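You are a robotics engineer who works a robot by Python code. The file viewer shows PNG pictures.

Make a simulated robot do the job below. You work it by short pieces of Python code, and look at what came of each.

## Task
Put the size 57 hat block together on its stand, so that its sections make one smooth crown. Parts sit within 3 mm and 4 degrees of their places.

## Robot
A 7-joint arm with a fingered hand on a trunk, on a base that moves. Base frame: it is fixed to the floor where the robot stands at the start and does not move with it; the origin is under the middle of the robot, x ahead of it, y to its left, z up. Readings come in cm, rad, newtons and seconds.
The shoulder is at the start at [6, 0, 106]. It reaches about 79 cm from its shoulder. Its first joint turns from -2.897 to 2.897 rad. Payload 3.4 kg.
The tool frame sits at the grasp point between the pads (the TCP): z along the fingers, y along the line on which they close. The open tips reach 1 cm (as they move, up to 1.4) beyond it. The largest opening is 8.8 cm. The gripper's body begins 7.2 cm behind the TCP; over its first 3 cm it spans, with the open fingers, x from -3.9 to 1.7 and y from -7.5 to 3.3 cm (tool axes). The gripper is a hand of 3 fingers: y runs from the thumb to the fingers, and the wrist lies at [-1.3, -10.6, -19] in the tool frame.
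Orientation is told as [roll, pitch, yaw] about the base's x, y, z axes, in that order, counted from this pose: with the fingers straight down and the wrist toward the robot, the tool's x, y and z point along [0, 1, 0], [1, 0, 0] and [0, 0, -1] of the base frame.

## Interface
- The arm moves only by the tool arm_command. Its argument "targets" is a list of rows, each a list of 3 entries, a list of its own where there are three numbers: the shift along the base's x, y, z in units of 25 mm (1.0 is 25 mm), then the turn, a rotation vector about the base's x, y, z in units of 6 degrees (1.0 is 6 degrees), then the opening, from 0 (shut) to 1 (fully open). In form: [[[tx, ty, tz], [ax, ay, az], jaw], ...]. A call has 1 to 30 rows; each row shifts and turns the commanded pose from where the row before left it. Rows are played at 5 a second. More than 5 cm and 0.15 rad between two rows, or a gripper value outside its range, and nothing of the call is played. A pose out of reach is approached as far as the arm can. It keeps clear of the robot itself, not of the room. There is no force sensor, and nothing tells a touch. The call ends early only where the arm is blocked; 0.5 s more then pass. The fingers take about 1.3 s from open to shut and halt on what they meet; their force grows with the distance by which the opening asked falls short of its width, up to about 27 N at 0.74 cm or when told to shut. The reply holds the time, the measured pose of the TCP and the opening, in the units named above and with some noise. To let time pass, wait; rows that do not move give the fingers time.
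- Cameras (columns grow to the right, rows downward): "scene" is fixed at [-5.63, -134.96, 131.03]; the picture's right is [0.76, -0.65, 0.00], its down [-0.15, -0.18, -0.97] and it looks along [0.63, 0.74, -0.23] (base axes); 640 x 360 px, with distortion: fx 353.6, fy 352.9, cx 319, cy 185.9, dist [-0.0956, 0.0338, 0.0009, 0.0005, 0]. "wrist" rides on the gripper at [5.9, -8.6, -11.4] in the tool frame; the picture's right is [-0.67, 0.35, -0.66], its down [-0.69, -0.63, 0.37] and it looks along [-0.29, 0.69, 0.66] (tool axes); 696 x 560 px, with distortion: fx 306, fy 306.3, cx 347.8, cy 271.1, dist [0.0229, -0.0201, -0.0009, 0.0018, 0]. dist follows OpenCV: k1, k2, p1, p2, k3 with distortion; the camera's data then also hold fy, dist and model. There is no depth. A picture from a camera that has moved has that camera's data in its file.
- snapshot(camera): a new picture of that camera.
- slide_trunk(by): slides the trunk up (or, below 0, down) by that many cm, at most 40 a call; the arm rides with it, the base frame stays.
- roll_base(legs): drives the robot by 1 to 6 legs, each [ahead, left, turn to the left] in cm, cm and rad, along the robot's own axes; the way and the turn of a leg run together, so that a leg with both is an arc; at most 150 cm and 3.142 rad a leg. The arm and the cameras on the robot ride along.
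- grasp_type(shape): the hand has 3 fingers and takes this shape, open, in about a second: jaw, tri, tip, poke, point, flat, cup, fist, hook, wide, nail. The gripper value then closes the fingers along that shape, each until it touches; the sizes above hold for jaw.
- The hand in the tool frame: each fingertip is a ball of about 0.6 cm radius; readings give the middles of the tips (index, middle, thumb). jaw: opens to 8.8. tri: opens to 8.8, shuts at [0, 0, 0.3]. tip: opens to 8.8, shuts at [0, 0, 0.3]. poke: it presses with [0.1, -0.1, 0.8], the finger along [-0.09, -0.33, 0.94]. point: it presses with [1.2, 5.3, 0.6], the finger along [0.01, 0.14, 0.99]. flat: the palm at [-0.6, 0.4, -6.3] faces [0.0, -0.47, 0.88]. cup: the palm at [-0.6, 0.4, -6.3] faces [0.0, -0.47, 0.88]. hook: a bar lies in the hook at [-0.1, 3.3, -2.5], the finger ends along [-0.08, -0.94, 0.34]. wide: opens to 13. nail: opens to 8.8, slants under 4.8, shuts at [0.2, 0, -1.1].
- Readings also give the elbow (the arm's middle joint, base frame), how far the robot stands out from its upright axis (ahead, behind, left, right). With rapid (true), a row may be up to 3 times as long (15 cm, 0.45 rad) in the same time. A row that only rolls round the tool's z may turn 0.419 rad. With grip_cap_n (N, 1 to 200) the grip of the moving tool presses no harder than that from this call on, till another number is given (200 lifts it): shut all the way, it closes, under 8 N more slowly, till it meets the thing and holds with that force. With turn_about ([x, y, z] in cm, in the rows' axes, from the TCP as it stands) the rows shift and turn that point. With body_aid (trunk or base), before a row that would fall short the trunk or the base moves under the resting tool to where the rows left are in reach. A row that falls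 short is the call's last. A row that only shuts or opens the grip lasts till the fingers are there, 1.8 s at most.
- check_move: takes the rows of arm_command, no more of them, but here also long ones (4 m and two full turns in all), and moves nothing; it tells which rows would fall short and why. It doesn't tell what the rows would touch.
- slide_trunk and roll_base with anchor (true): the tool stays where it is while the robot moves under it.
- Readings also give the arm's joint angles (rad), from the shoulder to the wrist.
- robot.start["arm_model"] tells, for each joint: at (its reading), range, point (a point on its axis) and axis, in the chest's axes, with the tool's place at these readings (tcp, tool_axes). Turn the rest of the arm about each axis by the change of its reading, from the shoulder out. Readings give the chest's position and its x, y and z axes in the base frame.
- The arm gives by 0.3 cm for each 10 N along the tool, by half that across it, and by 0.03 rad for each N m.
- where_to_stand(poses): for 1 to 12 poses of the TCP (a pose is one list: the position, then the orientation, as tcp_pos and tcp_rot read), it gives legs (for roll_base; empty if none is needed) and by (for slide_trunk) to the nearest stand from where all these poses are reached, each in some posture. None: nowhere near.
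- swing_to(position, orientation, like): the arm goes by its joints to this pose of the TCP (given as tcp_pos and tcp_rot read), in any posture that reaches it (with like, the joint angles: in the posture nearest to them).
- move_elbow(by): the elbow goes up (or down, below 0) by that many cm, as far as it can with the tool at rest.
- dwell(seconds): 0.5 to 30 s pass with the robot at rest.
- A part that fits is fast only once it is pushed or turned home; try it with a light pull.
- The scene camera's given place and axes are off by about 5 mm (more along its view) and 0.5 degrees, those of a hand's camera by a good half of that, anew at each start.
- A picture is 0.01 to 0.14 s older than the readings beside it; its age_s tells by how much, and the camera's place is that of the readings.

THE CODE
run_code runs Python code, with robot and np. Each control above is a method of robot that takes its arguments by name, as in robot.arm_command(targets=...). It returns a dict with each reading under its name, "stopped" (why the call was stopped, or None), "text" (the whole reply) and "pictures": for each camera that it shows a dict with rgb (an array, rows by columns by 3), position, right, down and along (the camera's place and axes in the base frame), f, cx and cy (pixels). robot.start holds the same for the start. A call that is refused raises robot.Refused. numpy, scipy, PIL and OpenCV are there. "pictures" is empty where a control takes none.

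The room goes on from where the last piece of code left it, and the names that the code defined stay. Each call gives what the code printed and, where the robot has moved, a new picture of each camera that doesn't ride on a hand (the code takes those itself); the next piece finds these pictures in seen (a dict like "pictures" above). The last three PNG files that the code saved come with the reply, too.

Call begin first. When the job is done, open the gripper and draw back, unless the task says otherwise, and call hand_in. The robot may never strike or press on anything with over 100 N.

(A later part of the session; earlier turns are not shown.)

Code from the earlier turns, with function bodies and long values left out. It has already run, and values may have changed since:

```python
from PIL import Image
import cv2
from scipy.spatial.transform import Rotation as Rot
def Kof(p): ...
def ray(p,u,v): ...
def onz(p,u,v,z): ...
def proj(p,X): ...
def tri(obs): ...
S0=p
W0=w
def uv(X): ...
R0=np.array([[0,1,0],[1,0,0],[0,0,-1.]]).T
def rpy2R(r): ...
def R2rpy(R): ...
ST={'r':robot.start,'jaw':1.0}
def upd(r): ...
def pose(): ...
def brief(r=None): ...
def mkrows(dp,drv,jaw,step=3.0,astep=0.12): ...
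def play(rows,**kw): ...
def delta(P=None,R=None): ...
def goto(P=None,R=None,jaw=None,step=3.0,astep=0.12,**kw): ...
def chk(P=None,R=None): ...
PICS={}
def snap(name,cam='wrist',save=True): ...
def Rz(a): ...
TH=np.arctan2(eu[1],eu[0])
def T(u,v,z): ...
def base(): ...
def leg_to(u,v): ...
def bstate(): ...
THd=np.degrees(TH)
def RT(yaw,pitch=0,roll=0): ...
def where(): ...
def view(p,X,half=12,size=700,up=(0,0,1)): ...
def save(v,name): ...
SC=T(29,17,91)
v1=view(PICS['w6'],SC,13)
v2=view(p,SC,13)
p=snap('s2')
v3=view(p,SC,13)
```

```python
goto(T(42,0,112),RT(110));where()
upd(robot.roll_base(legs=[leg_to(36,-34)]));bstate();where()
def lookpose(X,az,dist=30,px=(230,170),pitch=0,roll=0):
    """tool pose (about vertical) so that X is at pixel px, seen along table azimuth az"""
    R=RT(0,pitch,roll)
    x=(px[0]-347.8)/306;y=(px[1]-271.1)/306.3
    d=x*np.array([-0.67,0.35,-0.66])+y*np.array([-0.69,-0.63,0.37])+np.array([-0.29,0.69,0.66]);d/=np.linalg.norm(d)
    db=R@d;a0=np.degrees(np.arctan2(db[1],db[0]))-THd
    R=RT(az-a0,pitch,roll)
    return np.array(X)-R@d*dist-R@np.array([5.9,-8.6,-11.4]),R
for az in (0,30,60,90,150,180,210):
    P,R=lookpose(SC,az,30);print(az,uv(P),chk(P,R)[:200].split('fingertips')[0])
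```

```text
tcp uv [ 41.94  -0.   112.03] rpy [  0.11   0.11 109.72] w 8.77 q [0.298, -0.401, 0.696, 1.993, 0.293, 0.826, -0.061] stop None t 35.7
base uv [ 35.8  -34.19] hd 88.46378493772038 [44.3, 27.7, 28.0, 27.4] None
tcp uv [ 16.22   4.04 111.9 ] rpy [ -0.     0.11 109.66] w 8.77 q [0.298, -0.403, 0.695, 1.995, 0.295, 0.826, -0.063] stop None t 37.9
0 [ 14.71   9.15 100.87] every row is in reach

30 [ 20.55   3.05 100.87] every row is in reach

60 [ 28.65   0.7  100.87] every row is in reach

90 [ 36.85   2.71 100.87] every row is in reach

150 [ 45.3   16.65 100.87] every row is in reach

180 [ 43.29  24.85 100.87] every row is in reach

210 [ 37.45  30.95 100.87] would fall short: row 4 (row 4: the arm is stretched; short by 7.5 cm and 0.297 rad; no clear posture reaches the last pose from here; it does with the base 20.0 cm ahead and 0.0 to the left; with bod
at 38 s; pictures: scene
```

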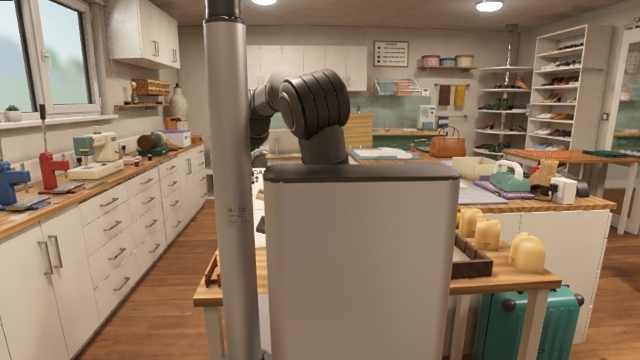

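```python
V={}
def settle(t=0.5): return upd(robot.dwell(seconds=t))
for az in (90,60,30,0):
    P,R=lookpose(SC,az,30);goto(P,R);settle();where();V[az]=view(snap('r%d'%az,save=False),SC,11)
save([V[0],V[30]],'a')
for az in (45,100,125,150,175):
    P,R=lookpose(SC,az,30);goto(P,R);settle();where();V[az]=view(snap('r%d'%az,save=False),SC,11)
save([V[60],V[90]],'b');save([V[150],V[175]],'c')
```

```text
tcp uv [ 36.92   2.78 100.7 ] rpy [-0.06 -0.06 75.8 ] w 8.77 q [0.504, -0.532, 0.452, 2.512, 0.243, 0.483, 0.007] stop None t 40.9
tcp uv [ 28.49   0.57 100.81] rpy [-0.17  0.11 45.55] w 8.77 q [0.457, -0.518, 0.908, 2.367, -0.248, 0.866, 1.319] stop None t 43.8
tcp uv [ 20.62   3.28 101.07] rpy [ 0.17  0.11 15.64] w 8.77 q [1.251, -0.494, 1.789, 1.873, -0.15, 1.312, 1.847] stop None t 46.0
tcp uv [ 14.9    9.05 101.16] rpy [  0.17  -0.06 -14.61] w 8.77 q [1.845, -0.937, 2.019, 1.15, 0.255, 1.824, 2.072] stop None t 48.9
tcp uv [ 24.51   1.13 100.75] rpy [ 0.23 -0.17 30.54] w 8.77 q [0.67, -0.316, 1.283, 2.159, -0.384, 1.124, 1.778] stop None t 52.3
tcp uv [ 38.99   4.39 100.67] rpy [-0.4   0.11 86.  ] w 8.77 q [-0.08, -0.393, -0.187, 2.45, -0.073, 0.435, -0.023] stop None t 55.1
tcp uv [ 43.93   9.89 101.15] rpy [  0.23  -0.17 110.41] w 8.77 q [-0.604, -0.056, -0.981, 2.103, 0.648, 0.688, -1.204] stop None t 57.0
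tcp uv [ 45.33  16.55 100.78] rpy [ -0.17   0.57 135.45] w 8.77 q [-0.267, 0.503, -0.867, 1.613, 1.079, 1.25, -1.738] stop None t 58.8
tcp uv [ 43.86  23.61 100.75] rpy [  0.4   -0.46 160.71] w 8.77 q [0.035, 0.918, -0.656, 0.874, 1.145, 1.632, -1.798] stop None t 60.7
at 61 s; pictures: scene, a.png, b.png, c.png
```

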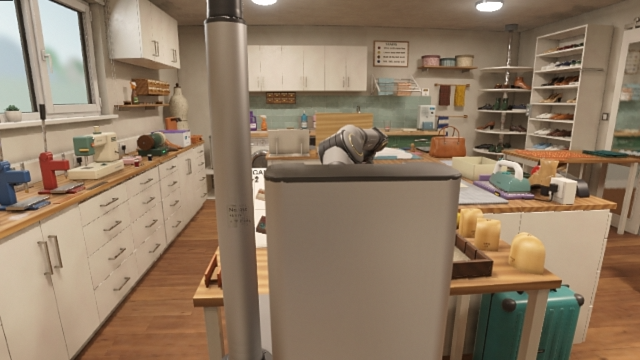

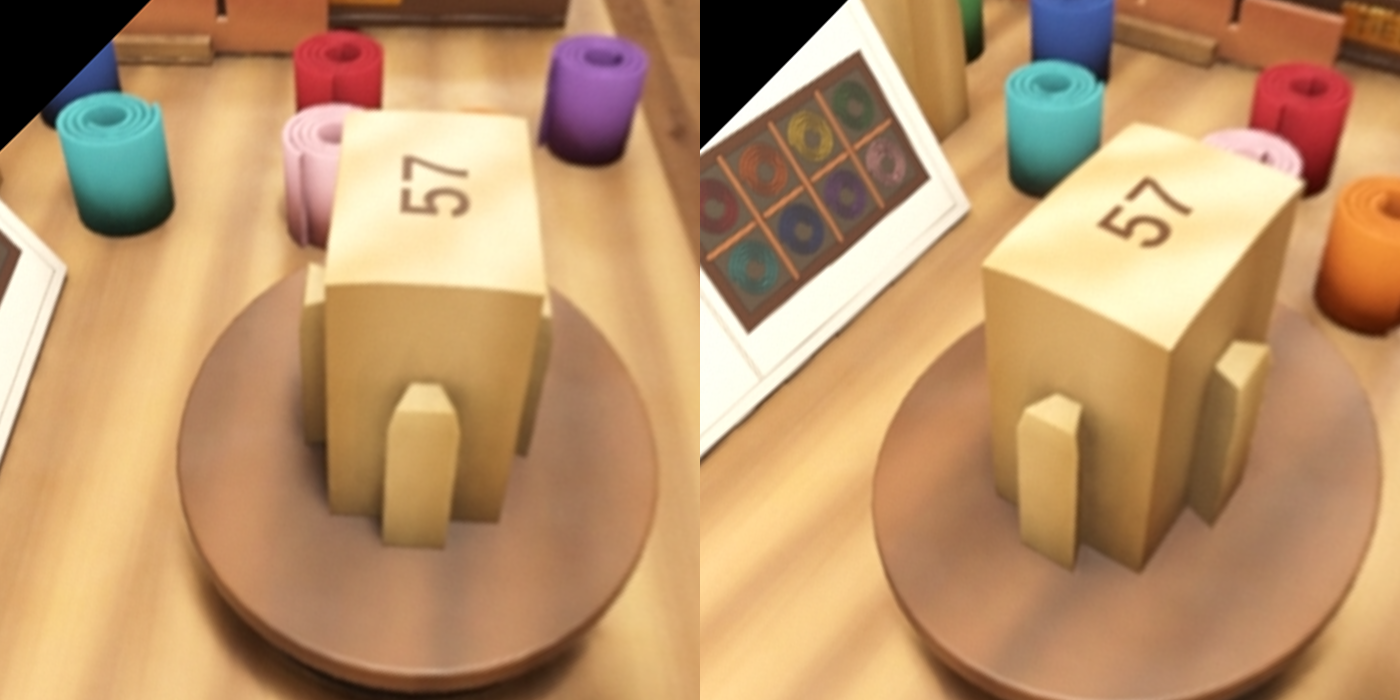

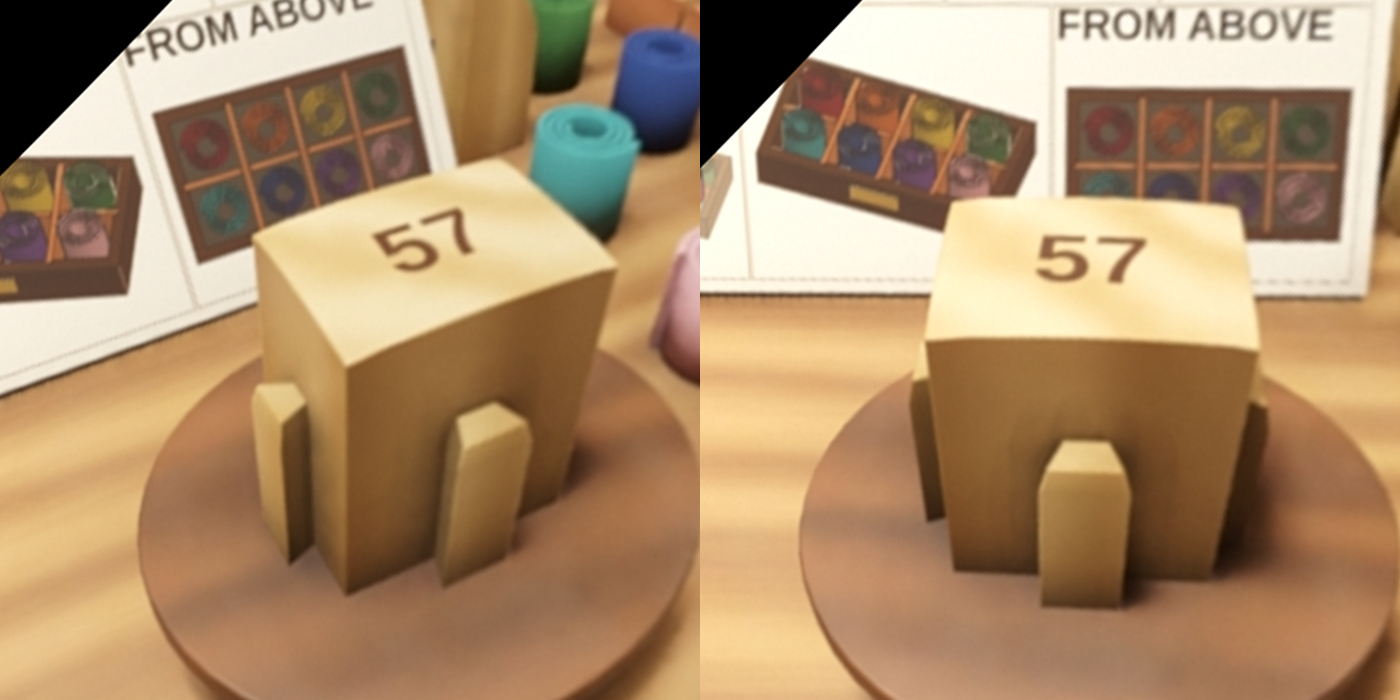

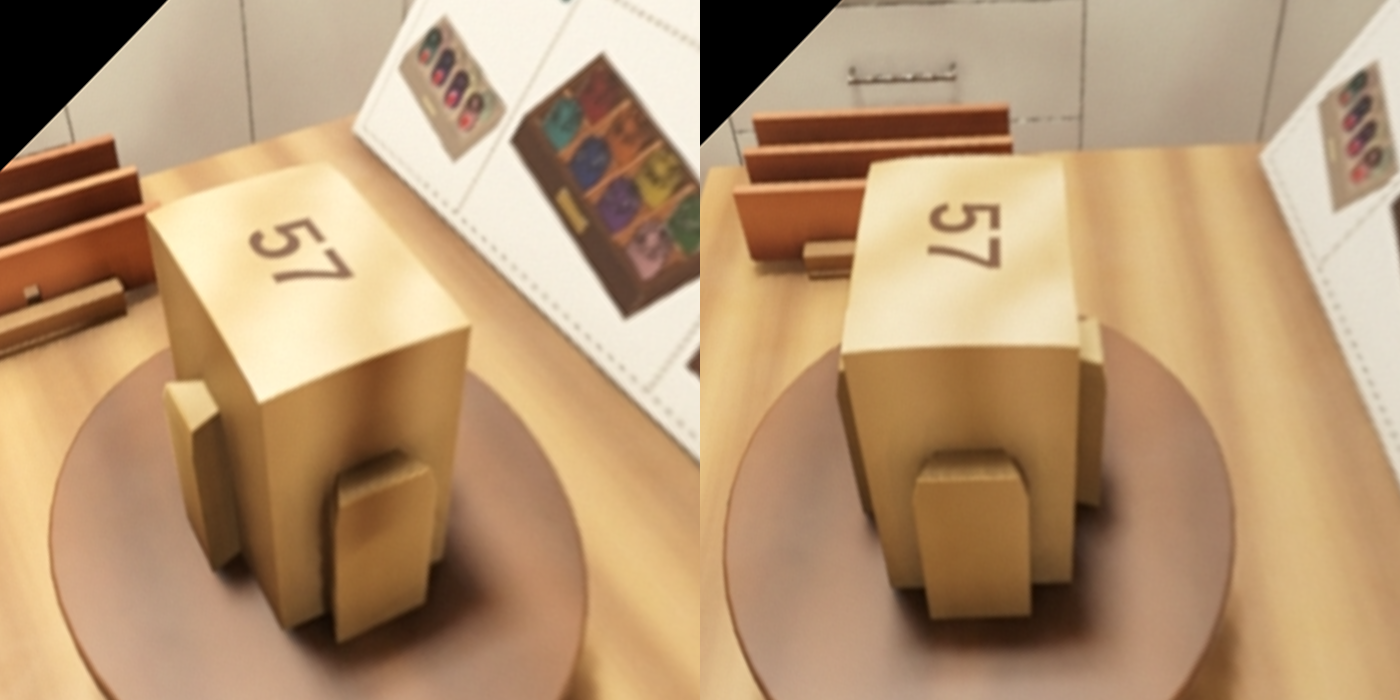

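```python
from scipy.optimize import least_squares
OB={0:dict(Tmp=(325,284),Tmm=(544,296),Tpp=(351,111),Tpm=(527,119),Bmp=(331,514),Bmm=(499,522),Lp=(384,545),Lm=(445,548)),
30:dict(Tmp=(282,265),Tmm=(468,350),Tpm=(603,183),Tpp=(435,123),Bmm=(443,572),Lp=(322,542),Lm=(374,569),Nm=(514,526)),
60:dict(Tmp=(253,236),Tmm=(346,367),Tpm=(617,266),Tpp=(503,159),Bmm=(349,595),Bpm=(559,497),Nm=(445,588),Np=(510,555),Lm=(290,564)),
90:dict(Tmp=(253,201),Tmm=(225,340),Tpm=(559,350),Tpp=(539,207),Bmm=(253,571),Bpm=(511,578),Nm=(342,605),Np=(420,607)),
150:dict(Tmm=(147,213),Tmp=(328,163),Tpp=(471,326),Tpm=(262,402),Bpm=(287,629),Rm=(337,642),Rp=(426,600),Np=(217,570)),
175:dict(Tmm=(172,162),Tmp=(362,158),Tpp=(379,347),Tpm=(141,354),Bpm=(192,587),Bpp=(371,581),Rm=(230,618),Rp=(330,615))}
names=sorted({k for o in OB.values() for k in o})
for n in names:
    obs=[(V[a],*o[n]) for a,o in OB.items() if n in o]
    if len(obs)>1:
        X,e=tri(obs);print(n,uv(X),e)
def camR(p): return np.array([p['right'],p['down'],p['along']]).T
def corr(p,he,src=None):
    """apply camera-frame correction he (t cm, rotvec) ; src= real picture if p is virtual"""
    s=src or p;Rc=camR(s);dR=Rc@Rot.from_rotvec(he[3:]).as_matrix()@np.linalg.inv(Rc)
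    q=dict(p);q['position']=np.array(p['position'])+Rc@he[:3]
    for k in('right','down','along'): q[k]=dR@p[k]
    return q
def coremodel(x):
    u0,v0,z0,yaw,a,b,h,d,wl,wr,wn=x
    L=dict(Lp=(-a-d,wl,0),Lm=(-a-d,-wl,0),Rp=(a+d,wr,0),Rm=(a+d,-wr,0),Nm=(-wn,-b-d,0),Np=(wn,-b-d,0))
    for s1,n1 in((-1,'m'),(1,'p')):
        for s2,n2 in((-1,'m'),(1,'p')):
            L['T'+n1+n2]=(s1*a,s2*b,h);L['B'+n1+n2]=(s1*a,s2*b,0)
    return {k:T(u0,v0,z0)+Rz(THd+yaw)@np.array(v) for k,v in L.items()}
def res(x):
    M=coremodel(x[:11]);he=x[11:17];out=[]
    for i,(a,o) in enumerate(OB.items()):
        pv=x[17+6*i:23+6*i]
        c=corr(V[a],he+pv,PICS['r%d'%a])
        for n,px in o.items(): out+=list((proj(c,M[n])[0]-px)/1.5)
        out+=list(pv[:3]/0.06)+list(pv[3:]/0.003)
    out+=list(he[:3]/0.3)+list(he[3:]/0.005)
    return np.array(out)
x0=np.r_[29,17,85,0,4,3,10,1,1,1.7,1.3,np.zeros(6+6*len(OB))]
s=least_squares(res,x0);print(s.x[:11],s.x[11:14],np.degrees(s.x[14:17]),np.sqrt(np.mean(s.fun**2)))
print(np.sqrt(np.diag(np.linalg.inv(s.jac.T@s.jac)))[:17])
print(s.x[17:].reshape(-1,6)*[1,1,1,57,57,57])
```

```text
Bmm [26.02 12.   86.19] [0.13, 0.15, 0.04, 0.07]
Bpm [34.03 11.74 86.17] [0.06, 0.05, 0.14, 0.13]
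Lm [25.05 13.88 86.12] [0.11, 0.13, 0.04]
Lp [25.26 15.86 85.85] [0.07, 0.07]
Nm [28.72 10.68 86.37] [0.02, 0.06, 0.06]
Np [31.17 10.81 86.14] [0.12, 0.05, 0.11]
Rm [35.45 12.83 86.65] [0.04, 0.04]
Rp [35.64 15.78 86.71] [0.05, 0.05]
Tmm [26.01 12.06 96.21] [0.08, 0.09, 0.06, 0.02, 0.16, 0.08]
Tmp [26.34 17.62 96.21] [0.04, 0.12, 0.07, 0.07, 0.15, 0.08]
Tpm [33.95 11.64 96.27] [0.07, 0.09, 0.07, 0.05, 0.19, 0.05]
Tpp [34.29 17.15 96.3 ] [0.11, 0.05, 0.08, 0.11, 0.14, 0.04]
[30.1  14.66 85.91 -3.07  4.01  2.78 10.16  1.12  0.97  1.52  1.2 ] [-0.05  0.02 -0.02] [-0.09 -0.16 -0.02] 0.7062339686050483
[0.05 0.05 0.5  0.3  0.06 0.04 0.15 0.02 0.03 0.03 0.03 0.22 0.26 0.27 0.   0.   0.  ]
[[-0.   -0.02  0.05  0.08  0.03 -0.2 ]
 [-0.01 -0.01 -0.05 -0.02 -0.2   0.03]
 [ 0.04 -0.02 -0.05 -0.03 -0.06  0.09]
 [ 0.01  0.01 -0.   -0.15 -0.01  0.11]
 [-0.02  0.03 -0.05  0.09 -0.06  0.01]
 [-0.02  0.02  0.11 -0.    0.24 -0.06]]
at 61 s; pictures: none, as the robot has not moved
```

```python
HE=s.x[11:17].copy();CORE=s.x[:11].copy()
print(tri([(S0,131,230),(W0,132,235)]),tri([(S0,132,250),(W0,125,258)]))
AM=robot.start['arm_model']
QLO,QHI=np.array(AM['range']).T
def fk_chest(q):
    Rm=np.eye(3);t=np.zeros(3);pts=[];axs=[]
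    for i in range(7):
        a=np.array(AM['axis'][i]);a=a/np.linalg.norm(a);pt=np.array(AM['point'][i])
        pts.append(Rm@pt+t);axs.append(Rm@a)
        Ri=Rot.from_rotvec(a*(q[i]-AM['at'][i])).as_matrix()
        t=Rm@(pt-Ri@pt)+t;Rm=Rm@Ri
    return Rm@np.array(AM['tcp'])+t,Rm@np.array(AM['tool_axes']).T,np.array(pts),np.array(axs)
def fk(q,chest=None):
    r=ST['r'];cp,C=chest or (np.array(r['chest position']),np.array(r['chest axes']).T)
    P,R,pts,axs=fk_chest(q);return cp+C@P,C@R,cp+pts@C.T
P,R,pts=fk(ST['r']['joint angles']);print(P,pose()[0],pts[3],ST['r']['elbow'])
def where():
    P,R=pose();e=Rot.from_matrix(Rz(-THd)@R@R0.T).as_euler('xyz',degrees=True);r=ST['r']
    print('tcp',uv(P),'rpy',e,'w',r['gripper_width'],'q',r['joint angles'],'elb',uv(np.array(r['elbow'])).round(),'stop',r['stopped'],'t',r['clock'])
goto(T(44,15,108),RT(130));where()
goto(T(44,5,110),RT(85));where();bstate()
```

```text
(array([ 16.72, -10.22,  89.65]), [0.07, 0.07]) (array([ 16.49, -10.46,  82.76]), [0.34, 0.34])
[ 72.49 -54.46 100.74] [ 72.45 -54.65 100.75] [ 51.61 -75.95 119.57] [51.5, -76.28, 119.64]
tcp [ 43.92  15.27 108.25] rpy [ -0.4    0.29 129.95] w 8.77 q [-0.417, 0.298, -0.955, 1.602, 0.901, 1.239, -1.473] elb [ 35. -18. 130.] stop None t 62.2
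tcp [ 43.95   4.68 109.61] rpy [-0.23 -0.23 84.97] w 8.77 q [-0.255, -0.475, -0.445, 2.178, -0.154, 0.75, -0.077] elb [ 40. -37. 131.] stop None t 64.4
base uv [ 35.83 -34.19] hd 88.46378493772038 [45.5, 27.7, 28.0, 27.3] None
at 64 s; pictures: scene
```

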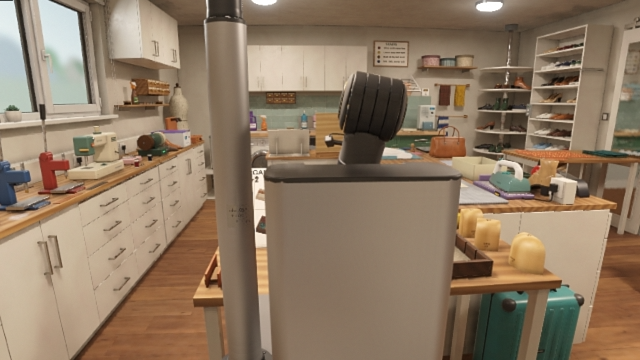

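```python
upd(robot.roll_base(legs=[leg_to(98,-34)]));bstate();where()
EC=T(101,9,85)
VE={}
for az in (90,55,20,-10):
    P,R=lookpose(EC,az,30);P[2]+=1;goto(P,R);settle();where();VE[az]=view(snap('e%d'%az,save=False),EC,11)
for az in (70,110,140,170,195):
    P,R=lookpose(EC,az,30);P[2]+=1;goto(P,R);settle();where();VE[az]=view(snap('e%d'%az,save=False),EC,11)
save([VE[-10],VE[20],VE[55]],'a');save([VE[70],VE[90],VE[110]],'b');save([VE[140],VE[170],VE[195]],'c')
```

```text
base uv [ 97.86 -35.02] hd 87.43246090648489 [45.4, 27.8, 25.7, 27.6] None
tcp [107.05   3.85 109.69] rpy [-0.11 -0.23 84.22] w 8.77 q [-0.255, -0.475, -0.443, 2.178, -0.154, 0.752, -0.079] elb [102. -37. 130.] stop None t 68.1
tcp [108.33  -1.85 100.85] rpy [ 0.    0.   79.07] w 8.77 q [-0.094, -0.625, -0.445, 2.559, -0.253, 0.529, -0.037] elb [101. -41. 129.] stop None t 69.8
tcp [108.3   -1.84 100.84] rpy [-0.06  0.06 78.55] w 8.77 q [-0.086, -0.623, -0.433, 2.56, -0.255, 0.527, -0.023] elb [100. -41. 129.] stop None t 70.8
tcp [108.1   -1.82 101.07] rpy [-0.17  0.4  77.63] w 8.77 q [-0.068, -0.618, -0.4, 2.559, -0.257, 0.536, 0.012] elb [100. -41. 129.] stop None t 71.7
tcp [107.73  -1.63 100.91] rpy [ 0.    0.4  76.03] w 8.77 q [-0.045, -0.606, -0.356, 2.562, -0.262, 0.525, 0.065] elb [100. -41. 129.] stop None t 72.8
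tcp [107.67  -1.62 100.9 ] rpy [ 0.46  0.34 75.57] w 8.77 q [-0.044, -0.604, -0.356, 2.562, -0.257, 0.525, 0.072] elb [100. -41. 129.] stop None t 73.7
tcp [113.4   -1.97  95.83] rpy [-0.46  0.29 95.63] w 8.77 q [-0.532, -0.593, -1.141, 2.475, -0.201, 0.459, -0.658] elb [108. -39. 128.] stop None t 75.4
tcp [117.02   6.04  95.97] rpy [  0.06  -0.06 125.65] w 8.77 q [-1.314, -0.827, -1.71, 1.929, -0.288, 0.817, -1.065] elb [118. -31. 123.] stop None t 77.5
tcp [116.41  14.34  96.04] rpy [  0.17   0.06 155.44] w 8.77 q [-1.881, -1.107, -1.847, 1.297, -0.412, 1.288, -1.377] elb [120. -19. 117.] stop None t 79.5
tcp [112.54  20.36  95.99] rpy [  -0.29    0.06 -179.35] w 8.77 q [-2.459, -1.314, -1.897, 0.522, -0.525, 1.77, -1.731] elb [113.  -8. 112.] stop None t 81.4
at 81 s; pictures: scene
```

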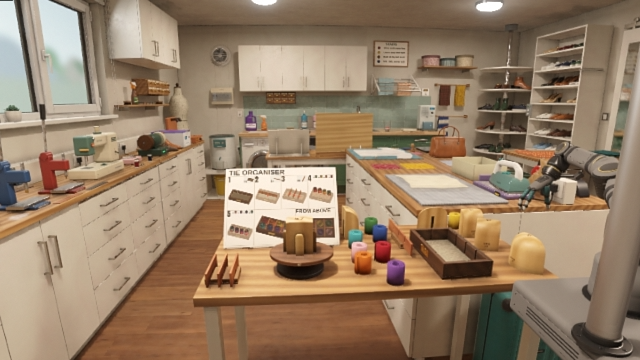

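```python
def goto(P=None,R=None,jaw=None,step=3.0,astep=0.12,must=True,**kw):
    if jaw is not None: ST['jaw']=jaw
    dp,drv=delta(P,R)
    r=play(mkrows(dp,drv,ST['jaw'],step,astep),**kw)
    dp,drv=delta(P,R)
    if np.linalg.norm(dp)>1.2 or np.linalg.norm(drv)>0.04:
        print('SHORT',dp,drv,r['text'].split('\n')[0:2],r['text'].split('\n')[-1])
        if must: raise RuntimeError('fell short')
    return r
save([VE[110],VE[140]],'a');save([VE[170],VE[195]],'b');save(PICS['e170'],'c')
```

```text
at 81 s; pictures: a.png, b.png, c.png
```

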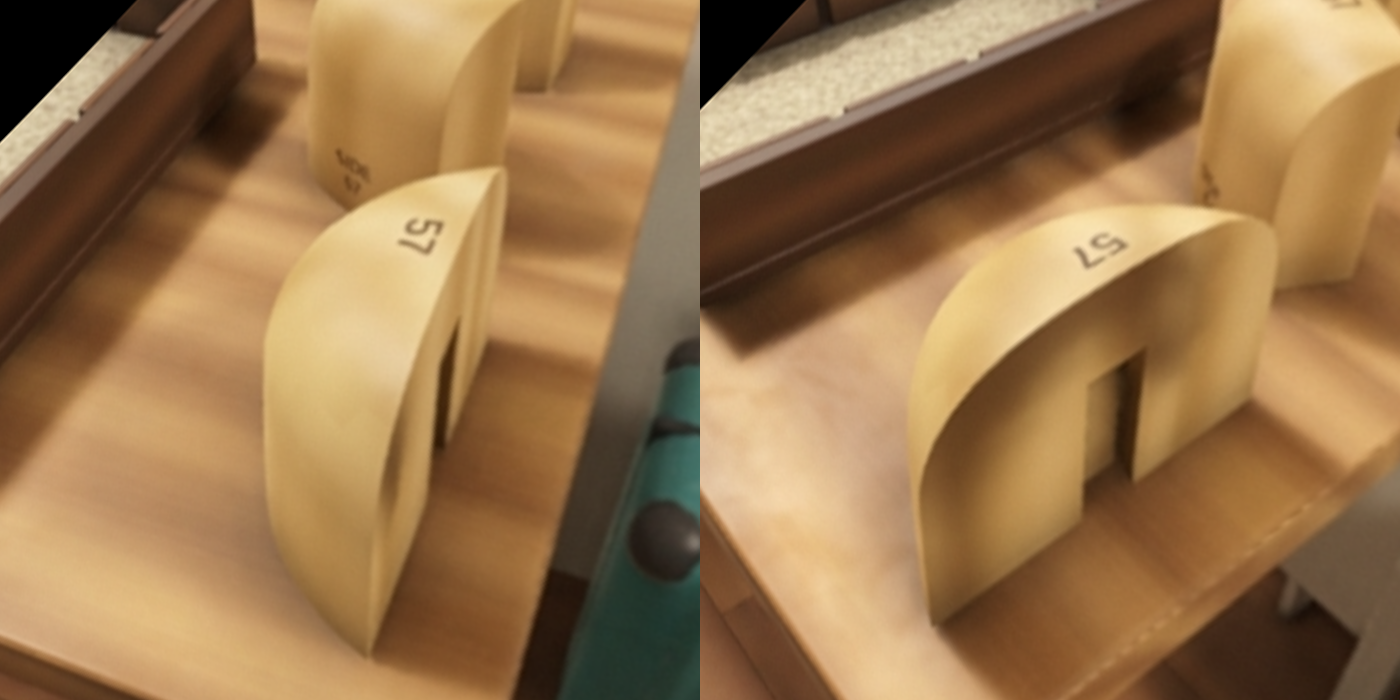

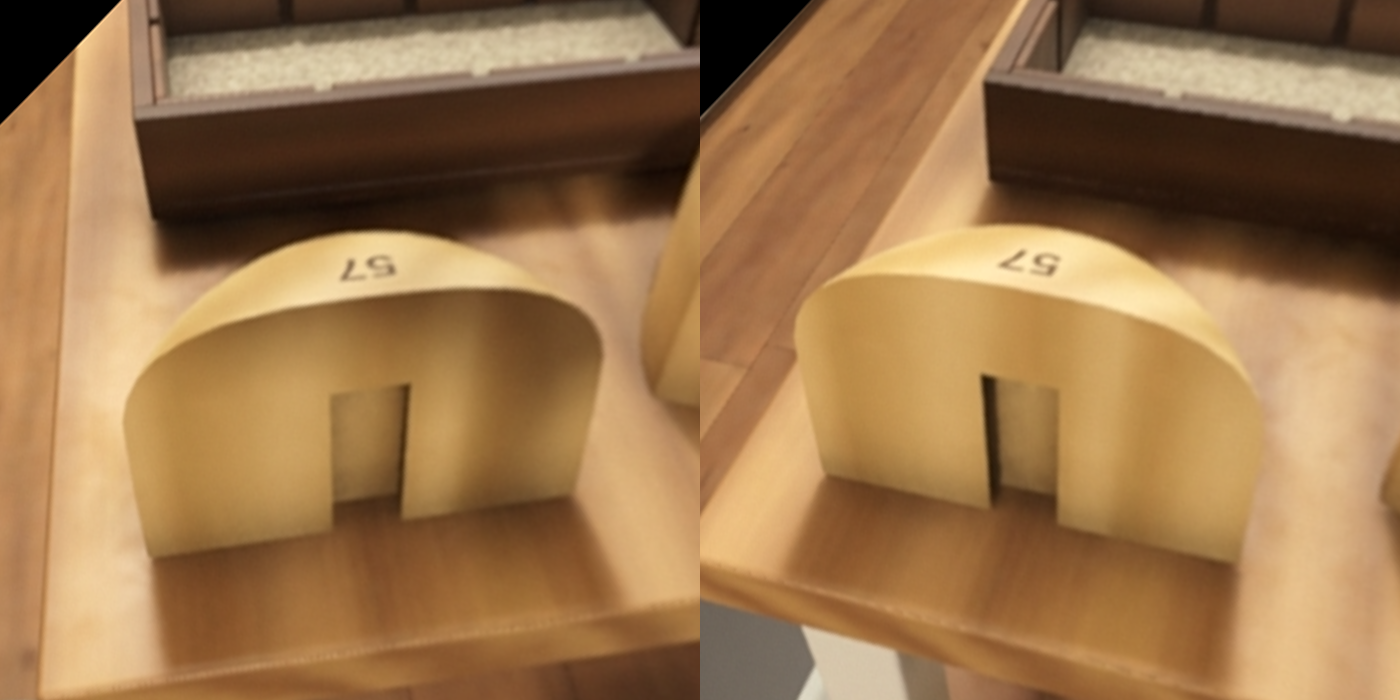

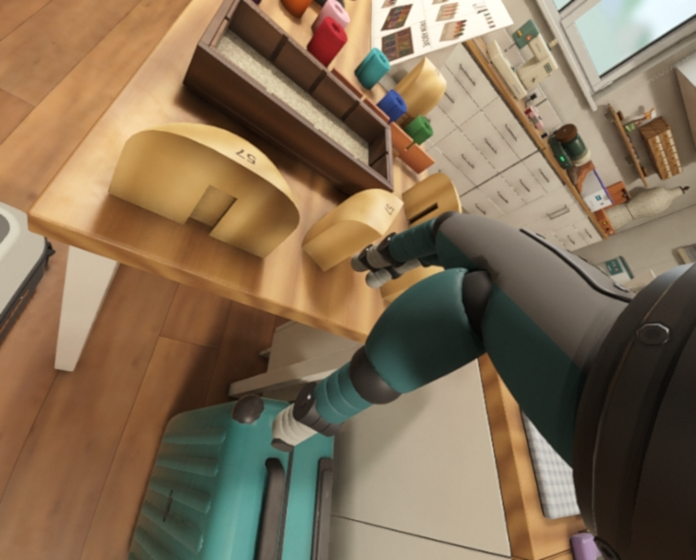

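```python
OE={140:dict(cm=(233,625),cp=(552,400),gm=(381,521),gp=(434,483),tm=(387,384),tp=(447,348)),
170:dict(cm=(151,557),cp=(575,496),gm=(333,528),gp=(402,519),tm=(330,394),tp=(411,383)),
195:dict(cm=(126,474),cp=(540,563),gm=(290,508),gp=(358,524),tm=(281,374),tp=(359,391)),
110:dict(cm=(369,659))}
VEc={a:corr(VE[a],HE,PICS['e%d'%a]) for a in VE}
for n in OE[140]:
    X,e=tri([(VEc[a],*o[n]) for a,o in OE.items() if n in o]);print(n,uv(X),e)
SIL={110:[(267,500),(264,400),(264,345),(275,295),(300,255),(345,213),(400,186),(450,172),(280,548),(310,600),(340,635)],
140:[(211,400),(218,345),(240,300),(280,257),(330,222),(390,206),(440,205),(500,208)],
170:[(170,332),(200,302),(260,264),(320,240),(380,231),(440,238),(500,260),(550,287)],
195:[(150,267),(200,243),(280,225),(350,229),(420,257),(480,305),(530,358)]}
EDG={140:[(220,490),(235,440),(270,390),(330,325),(400,278),(470,238),(530,219),(565,226),(578,260)],
170:[(123,425),(135,380),(170,350),(240,320),(320,302),(400,292),(480,288),(540,293),(585,315),(603,355)],
195:[(95,325),(110,293),(160,275),(230,275),(320,287),(400,305),(480,332),(540,370),(564,430)]}
from scipy.spatial import ConvexHull
def dome_pts(sh,kind='end',nth=41,nz=30):
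    """surface points; frame: origin at bottom middle of the inner face, x outward, y along face"""
    a,b,h0,H,n,m=sh[:6];cut=4.0
    if kind=='side': a,b,cut=b,a,2.8
    out=[];edge=[[],[]]
    t=np.linspace(0,np.pi/2,nz)
    prof=[(1,0),(1,h0/2)]+list(zip(np.abs(np.cos(t))**(2/n),h0+(H-h0)*np.sin(t)**(2/m)))
    for i,(r,z) in enumerate(prof):
        last=r*a<=cut
        if last: r=cut/a;z=h0+(H-h0)*(1-r**n)**(1/m)
        tm=np.arccos(min(1,cut/(r*a)));th=np.linspace(-tm,tm,nth)
        P=np.c_[r*a*np.cos(th)-cut,r*b*np.sin(th),np.full(nth,z)]
        if kind=='side':
            P[:,1]=np.clip(P[:,1],-4,4)
            P=P[np.abs(r*b*np.sin(th))<=4+1e-6]
            if r*b>4:
                xx=r*a*np.sqrt(1-(4/(r*b))**2)-cut
                if xx>0: P=np.vstack([[xx,-4,z],P,[xx,4,z]])
        out.append(P);edge[0].append(P[0]);edge[1].append(P[-1])
        if last: break
    if kind=='side':
        zc=h0+(H-h0)*(1-np.hypot(4/b,cut/a)**n)**(1/m)
        out.append(np.array([[0,-4,0],[0,4,0],[0,4,zc],[0,-4,zc]]))
    return np.vstack(out),np.vstack([edge[0],edge[1][::-1]])
def polydist(pts,poly,closed=True):
    A=poly;B=np.roll(poly,-1,0)
    if not closed: A=A[:-1];B=B[:-1]
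    d=B-A;L=(d*d).sum(1)+1e-12;o=[]
    for p in np.array(pts,float):
        t=np.clip(((p-A)*d).sum(1)/L,0,1);e=p-(A+t[:,None]*d);k=np.argmin((e*e).sum(1))
        o.append(np.linalg.norm(e[k])*np.sign(d[k,0]*e[k,1]-d[k,1]*e[k,0]))
    return np.array(o)
def place(L,x): return T(x[0],x[1],x[2])+np.atleast_2d(L)@Rz(THd+x[3]).T
def resE(x):
    sh=x[4:10];gw,gh=x[10:12];P,Eg=dome_pts(sh);w=Eg[-1,1]
    L=dict(cm=(0,w,0),cp=(0,-w,0),gm=(0,gw,0),gp=(0,-gw,0),tm=(0,gw,gh),tp=(0,-gw,gh));out=[]
    for i,a in enumerate((110,140,170,195)):
        pv=x[12+6*i:18+6*i];c=corr(VE[a],HE+pv,PICS['e%d'%a])
        for n,px in OE[a].items(): out+=list((proj(c,place(L[n],x))[0]-px)/1.5)
        q=proj(c,place(P,x));out+=list(polydist(SIL[a],q[ConvexHull(q).vertices])/2)
        if a in EDG: out+=list(polydist(EDG[a],proj(c,place(Eg,x)),False)/2)
        out+=list(pv[:3]/0.06)+list(pv[3:]/0.003)
    return np.array(out)
sE=least_squares(resE,np.r_[103,10,79.5,180,9.9,8.2,5.5,10.5,2.5,2.5,1.3,6.5,np.zeros(24)],diff_step=None,x_scale='jac')
print(sE.x[:12],np.sqrt(np.mean(sE.fun**2)));print(np.sqrt(np.diag(np.linalg.inv(sE.jac.T@sE.jac)))[:12])
```

```text
cm [104.14   1.79  79.83] [0.19, 0.13, 0.04, 0.08]
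cp [104.09  16.05  79.78] [0.07, 0.19, 0.12]
gm [104.11   7.72  79.91] [0.08, 0.13, 0.06]
gp [104.15  10.06  79.94] [0.11, 0.13, 0.05]
tm [104.09   7.77  86.65] [0.12, 0.14, 0.05]
tp [104.11  10.06  86.62] [0.09, 0.11, 0.05]
[104.13   8.85  79.92 180.06   9.75   7.78  -0.09  10.64   2.99   5.3    1.16   6.78] 1.120465726843541
[0.08 0.06 0.15 0.17 0.05 0.04 0.18 0.08 0.23 0.26 0.01 0.05]
at 81 s; pictures: none, as the robot has not moved
```

```python
SH=sE.x[4:10].copy();XE=sE.x[:4].copy()
goto(T(114,18,102),RT(160));where()
DC=T(98,27,85);CC=T(97,39,85);BC=T(82,43,85)
for az in (175,150,120,90):
    P,R=lookpose(T(98,31,85),az,30);P[2]+=3;print(az,uv(P),chk(P,R).split('fingertips')[0][:150])
```

```text
tcp [113.93  17.87 101.98] rpy [  0.     0.06 159.85] w 8.77 q [-2.098, -1.096, -1.808, 1.007, -0.421, 1.487, -1.346] elb [117. -15. 117.] stop None t 82.8
175 [112.92  37.58  97.87] would fall short: row 1, 2 (row 1: the arm is stretched; short by 4.8 cm and 0.0 rad; no clear posture reaches the last pose from here; it does with t
150 [114.3   30.65  97.87] would fall short: row 1 (row 1: the arm is stretched; short by 3.9 cm and 0.122 rad; no clear posture reaches the last pose from here; it does with th
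120 [111.95  22.55  97.87] every row is in reach

90 [105.85  16.71  97.87] every row is in reach
at 83 s; pictures: scene
```

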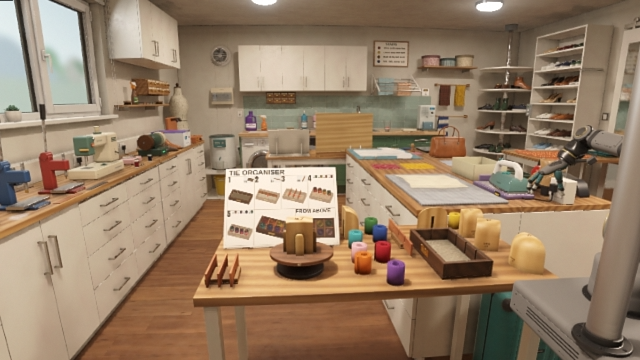

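```python
p=PICS['w2']
for px in [(165,202),(75,215),(90,304),(317,134),(287,86),(367,152),(408,224),(220,130)]:
    print(px,uv(onz(p,*px,0)))
goto(T(120,5,108),RT(70));where()
p=snap('w7')
```

```text
(165, 202) [145.66  30.46   0.  ]
(75, 215) [114.19  32.91   0.  ]
(90, 304) [103.32   1.12   0.  ]
(317, 134) [276.06  57.13   0.  ]
(287, 86) [275.12  97.55   0.  ]
(367, 152) [329.36  36.     0.  ]
(408, 224) [325.54 -36.87   0.  ]
(220, 130) [195.42  64.05   0.  ]
tcp [120.07   5.03 107.92] rpy [ 0.17 -0.4  70.47] w 8.77 q [-0.555, -0.326, -1.031, 2.004, -0.202, 0.67, -0.131] elb [104. -33. 131.] stop None t 86.1
at 86 s; pictures: scene, w7.png
```

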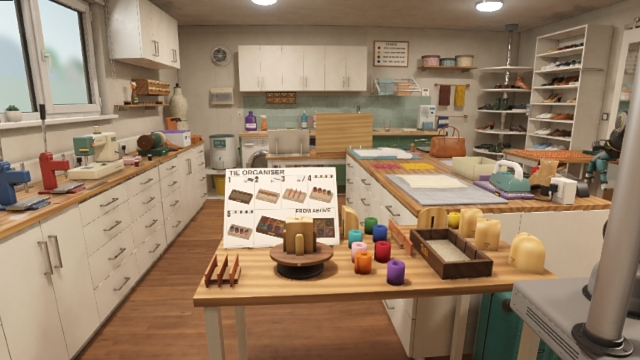

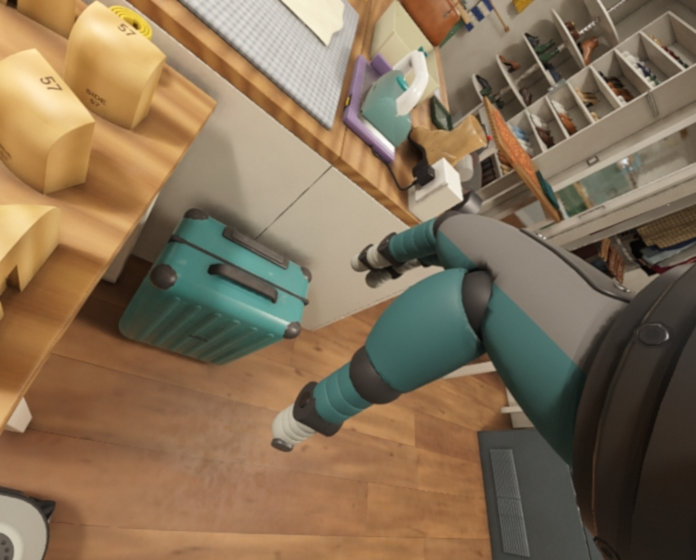

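```python
for az in (130,95):
    P,R=lookpose(T(98,30,85),az,30);P[2]+=2;goto(P,R);settle();where();snap('d%d'%az,save=False)
goto(T(105,10,106),RT(80));where()
upd(robot.roll_base(legs=[leg_to(69,-33)]));bstate()
l=leg_to(69,-24);l[2]=float(TH+np.pi/2-base()[2])
upd(robot.roll_base(legs=[l]));bstate();where()
for az in (100,70,40,10):
    P,R=lookpose(T(98,30,85),az,30);P[2]+=2;print(az,uv(P),chk(P,R).split('fingertips')[0][:150])
VD={a:view(PICS['d%d'%a],T(98,31,85),13) for a in (130,95)}
save([VD[130],VD[95]],'a')
```

```text
tcp [113.3   24.21  96.83] rpy [  0.29   0.4  115.16] w 8.77 q [-2.128, -0.929, -2.079, 1.302, -0.421, 0.803, -0.644] elb [116. -16. 120.] stop None t 88.9
tcp [106.84  16.42  96.87] rpy [-0.46 -0.11 81.02] w 8.77 q [-2.197, -0.264, -2.307, 2.002, -0.466, 0.339, 0.309] elb [105. -22. 130.] stop None t 91.1
tcp [105.08   9.8  106.09] rpy [ 0.    0.06 80.1 ] w 8.77 q [-1.895, 0.351, -2.225, 2.105, 0.602, 0.672, -0.508] elb [ 91. -28. 131.] stop None t 92.3
base uv [ 69.9  -32.92] hd 87.60434824502414 [51.3, 27.9, 26.2, 26.9] None
base uv [ 68.57 -24.52] hd 90.18265832311285 [51.2, 27.3, 26.4, 26.0] None
tcp [ 73.81  20.54 106.13] rpy [ 0.11  0.17 82.56] w 8.77 q [-1.892, 0.347, -2.225, 2.101, 0.597, 0.675, -0.503] elb [ 61. -18. 131.] stop None t 95.5
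100 [108.21  17.29  96.87] every row is in reach

70 [100.49  13.88  96.87] every row is in reach

40 [92.1  14.8  96.87] every row is in reach

10 [85.29 19.79 96.87] every row is in reach
at 96 s; pictures: scene, a.png
```

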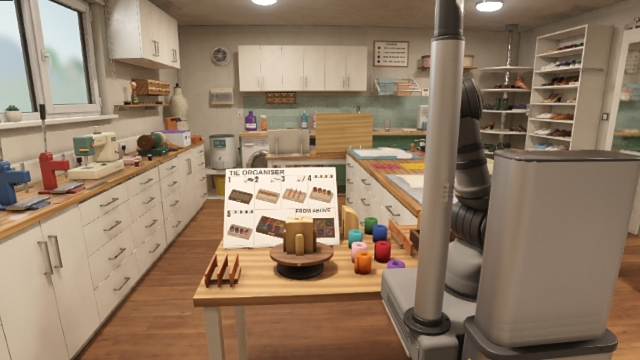

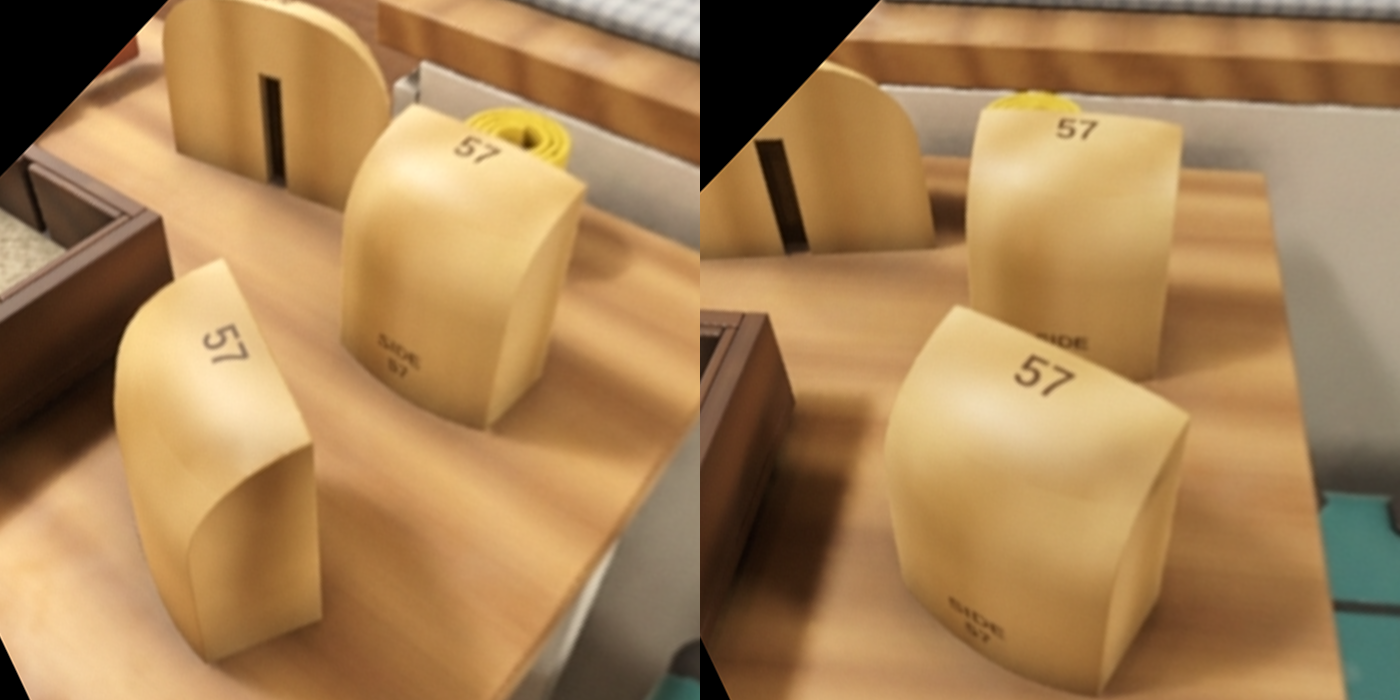

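```python
def chest_at(u,v,hd=90,z=None):
    return (T(u,v,z or ST['r']['chest position'][2]),Rz(THd+hd))
def ik(P,R,q0=None,chest=None,wq3=0.3):
    q0=np.array(q0 if q0 is not None else [0,0,0,1.6,0,0.8,0.])
    def f(q):
        p,r,pts=fk(q,chest)
        return np.r_[(p-P)*3,Rot.from_matrix(r@R.T).as_rotvec()*100,wq3*q[2],0.05*(q-q0)]
    s=least_squares(f,np.clip(q0,QLO+.02,QHI-.02),bounds=(QLO+.01,QHI-.01))
    p,r,pts=fk(s.x,chest)
    return s.x,round(float(np.linalg.norm(p-P)),2),round(float(np.degrees(np.linalg.norm(Rot.from_matrix(r@R.T).as_rotvec()))),1)
def swing(P,R,q=None):
    if q is None: q=ik(P,R)[0]
    r=upd(robot.swing_to(position=list(map(float,P)),orientation=list(map(float,R2rpy(R))),like=list(map(float,q))));where();return r
print(ik(T(85,15,112),RT(50)))
swing(T(85,15,112),RT(50))
for az in (55,10):
    P,R=lookpose(T(98,31,85),az,30);P[2]+=2;goto(P,R);settle();where();snap('d%d'%az,save=False)
    VD[az]=view(PICS['d%d'%az],T(98,31,85),13)
save([VD[55],VD[10]],'a')
```

```text
(array([ 0.39, -0.31, -0.  ,  2.02, -0.25,  0.82,  0.41]), 0.0, 0.0)
tcp [ 85.02  14.97 111.89] rpy [-0.06 -0.11 50.13] w 8.74 q [0.342, -0.314, -0.051, 2.023, -0.269, 0.826, 0.422] elb [ 68. -22. 132.] stop None t 99.7
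tcp [96.36 14.72 96.77] rpy [ 0.11  0.34 40.74] w 8.74 q [0.482, 0.082, -0.204, 2.133, -0.298, 0.311, 0.436] elb [ 72. -14. 132.] stop None t 102.1
tcp [85.14 20.86 97.09] rpy [-0.11 -0.23 -4.53] w 8.74 q [0.08, 0.309, -0.075, 1.824, -0.723, 1.086, 1.871] elb [ 70.  -7. 130.] stop None t 104.5
at 105 s; pictures: scene, a.png
```

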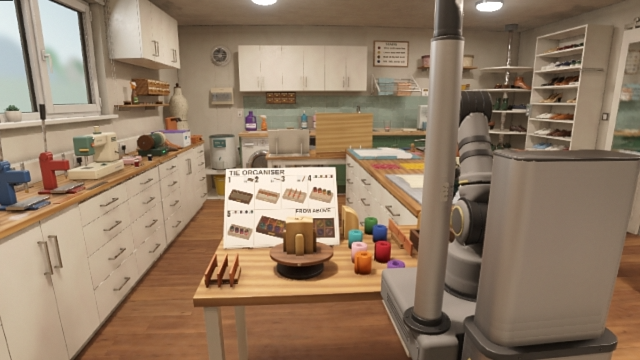

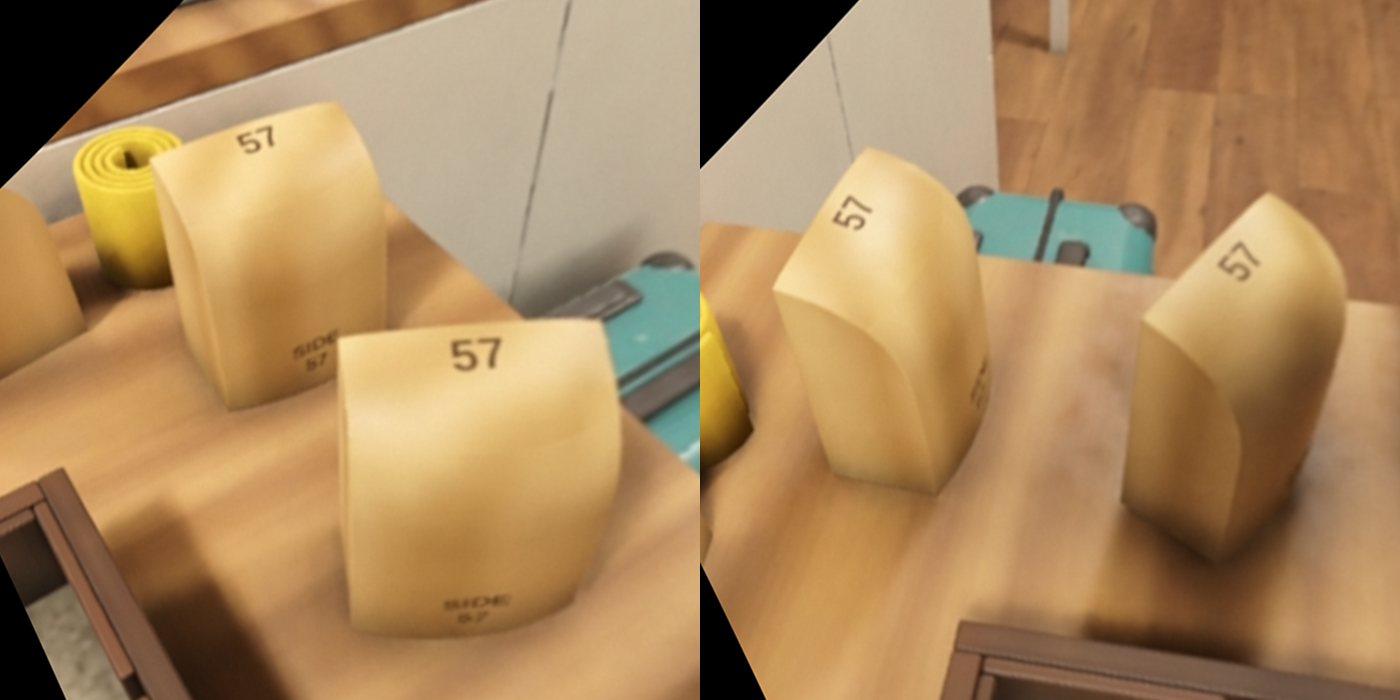

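```python
def fitpts(obs,model,x0,prior=None,sig=1.5):
    """obs: list of (virtual view, real pic, {name:px})"""
    n=len(x0)
    def f(x):
        M=model(x[:n]);out=[]
        for i,(v,src,o) in enumerate(obs):
            pv=x[n+6*i:n+6*i+6];c=corr(v,HE+pv,src)
            for k,px in o.items(): out+=list((proj(c,M[k])[0]-px)/sig)
            out+=list(pv[:3]/0.06)+list(pv[3:]/0.003)
        if prior is not None: out+=list(prior(x[:n]))
        return np.array(out)
    s=least_squares(f,np.r_[x0,np.zeros(6*len(obs))],x_scale='jac')
    print('fit',s.x[:n],'\n sd',np.sqrt(np.diag(np.linalg.pinv(s.jac.T@s.jac)))[:n],'rms',np.sqrt(np.mean(s.fun**2)).round(2))
    return s.x[:n]
def sideL(w,h,t): return dict(tp=(0,w,h),tm=(0,-w,h),ip=(0,w,0),im=(0,-w,0),op=(t,w,0),om=(t,-w,0))
def sidemodel(x): return {k:place(v,x)[0] for k,v in sideL(*x[4:7]).items()}
OD={130:dict(tm=(222,258),tp=(314,443),ip=(321,619),op=(210,662)),95:dict(tm=(258,305),tp=(490,415),ip=(460,598),op=(399,694)),
55:dict(tm=(337,338),tp=(602,321),om=(351,629),op=(574,601)),10:dict(tm=(442,319),tp=(569,193),im=(422,501),om=(520,562))}
OC={130:dict(tm=(413,105),tp=(587,185),ip=(543,375),op=(488,429)),95:dict(tm=(282,110),tp=(484,126)),
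55:dict(tm=(150,158),tp=(336,101),om=(230,409)),10:dict(tm=(73,290),tp=(168,147),im=(133,474),om=(236,494))}
XD=fitpts([(VD[a],PICS['d%d'%a],o) for a,o in OD.items()],sidemodel,[98,28,79.8,-110,4,10.2,4.3])
XC=fitpts([(VD[a],PICS['d%d'%a],o) for a,o in OC.items()],sidemodel,[98,40,79.8,-80,4,10.2,4.3])
VB={}
for az in (50,85,115):
    P,R=lookpose(T(82,42,85),az,30);P[2]+=2;goto(P,R);settle();where();snap('b%d'%az,save=False)
    VB[az]=view(PICS['b%d'%az],T(82,42,85),12)
save([VB[50],VB[85]],'a');save(VB[115],'b')
```

```text
fit [  98.76   25.87   79.67 -118.28    4.     10.21    4.2 ] 
 sd [0.06 0.06 0.13 0.22 0.02 0.07 0.04] rms 0.8
fit [ 98.55  39.03  79.68 -93.44   3.99  10.17   4.22] 
 sd [0.07 0.11 0.15 0.32 0.02 0.08 0.06] rms 0.51
tcp [78.75 25.98 96.98] rpy [ 0.17  0.11 35.35] w 8.74 q [0.075, 0.239, 0.014, 1.925, -0.806, 0.707, 1.45] elb [ 70.  -9. 130.] stop None t 107.0
tcp [88.7  27.32 96.71] rpy [ 0.11 -0.17 70.82] w 8.74 q [0.806, 0.34, 0.393, 1.826, -0.115, 0.358, -0.047] elb [ 77.  -9. 130.] stop None t 109.3
tcp [95.29 32.21 96.76] rpy [ -0.52  -0.11 100.38] w 8.74 q [1.049, 0.82, 0.702, 1.218, -0.052, 0.756, -0.803] elb [ 86.  -6. 122.] stop None t 112.2
at 112 s; pictures: scene, a.png, b.png
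```

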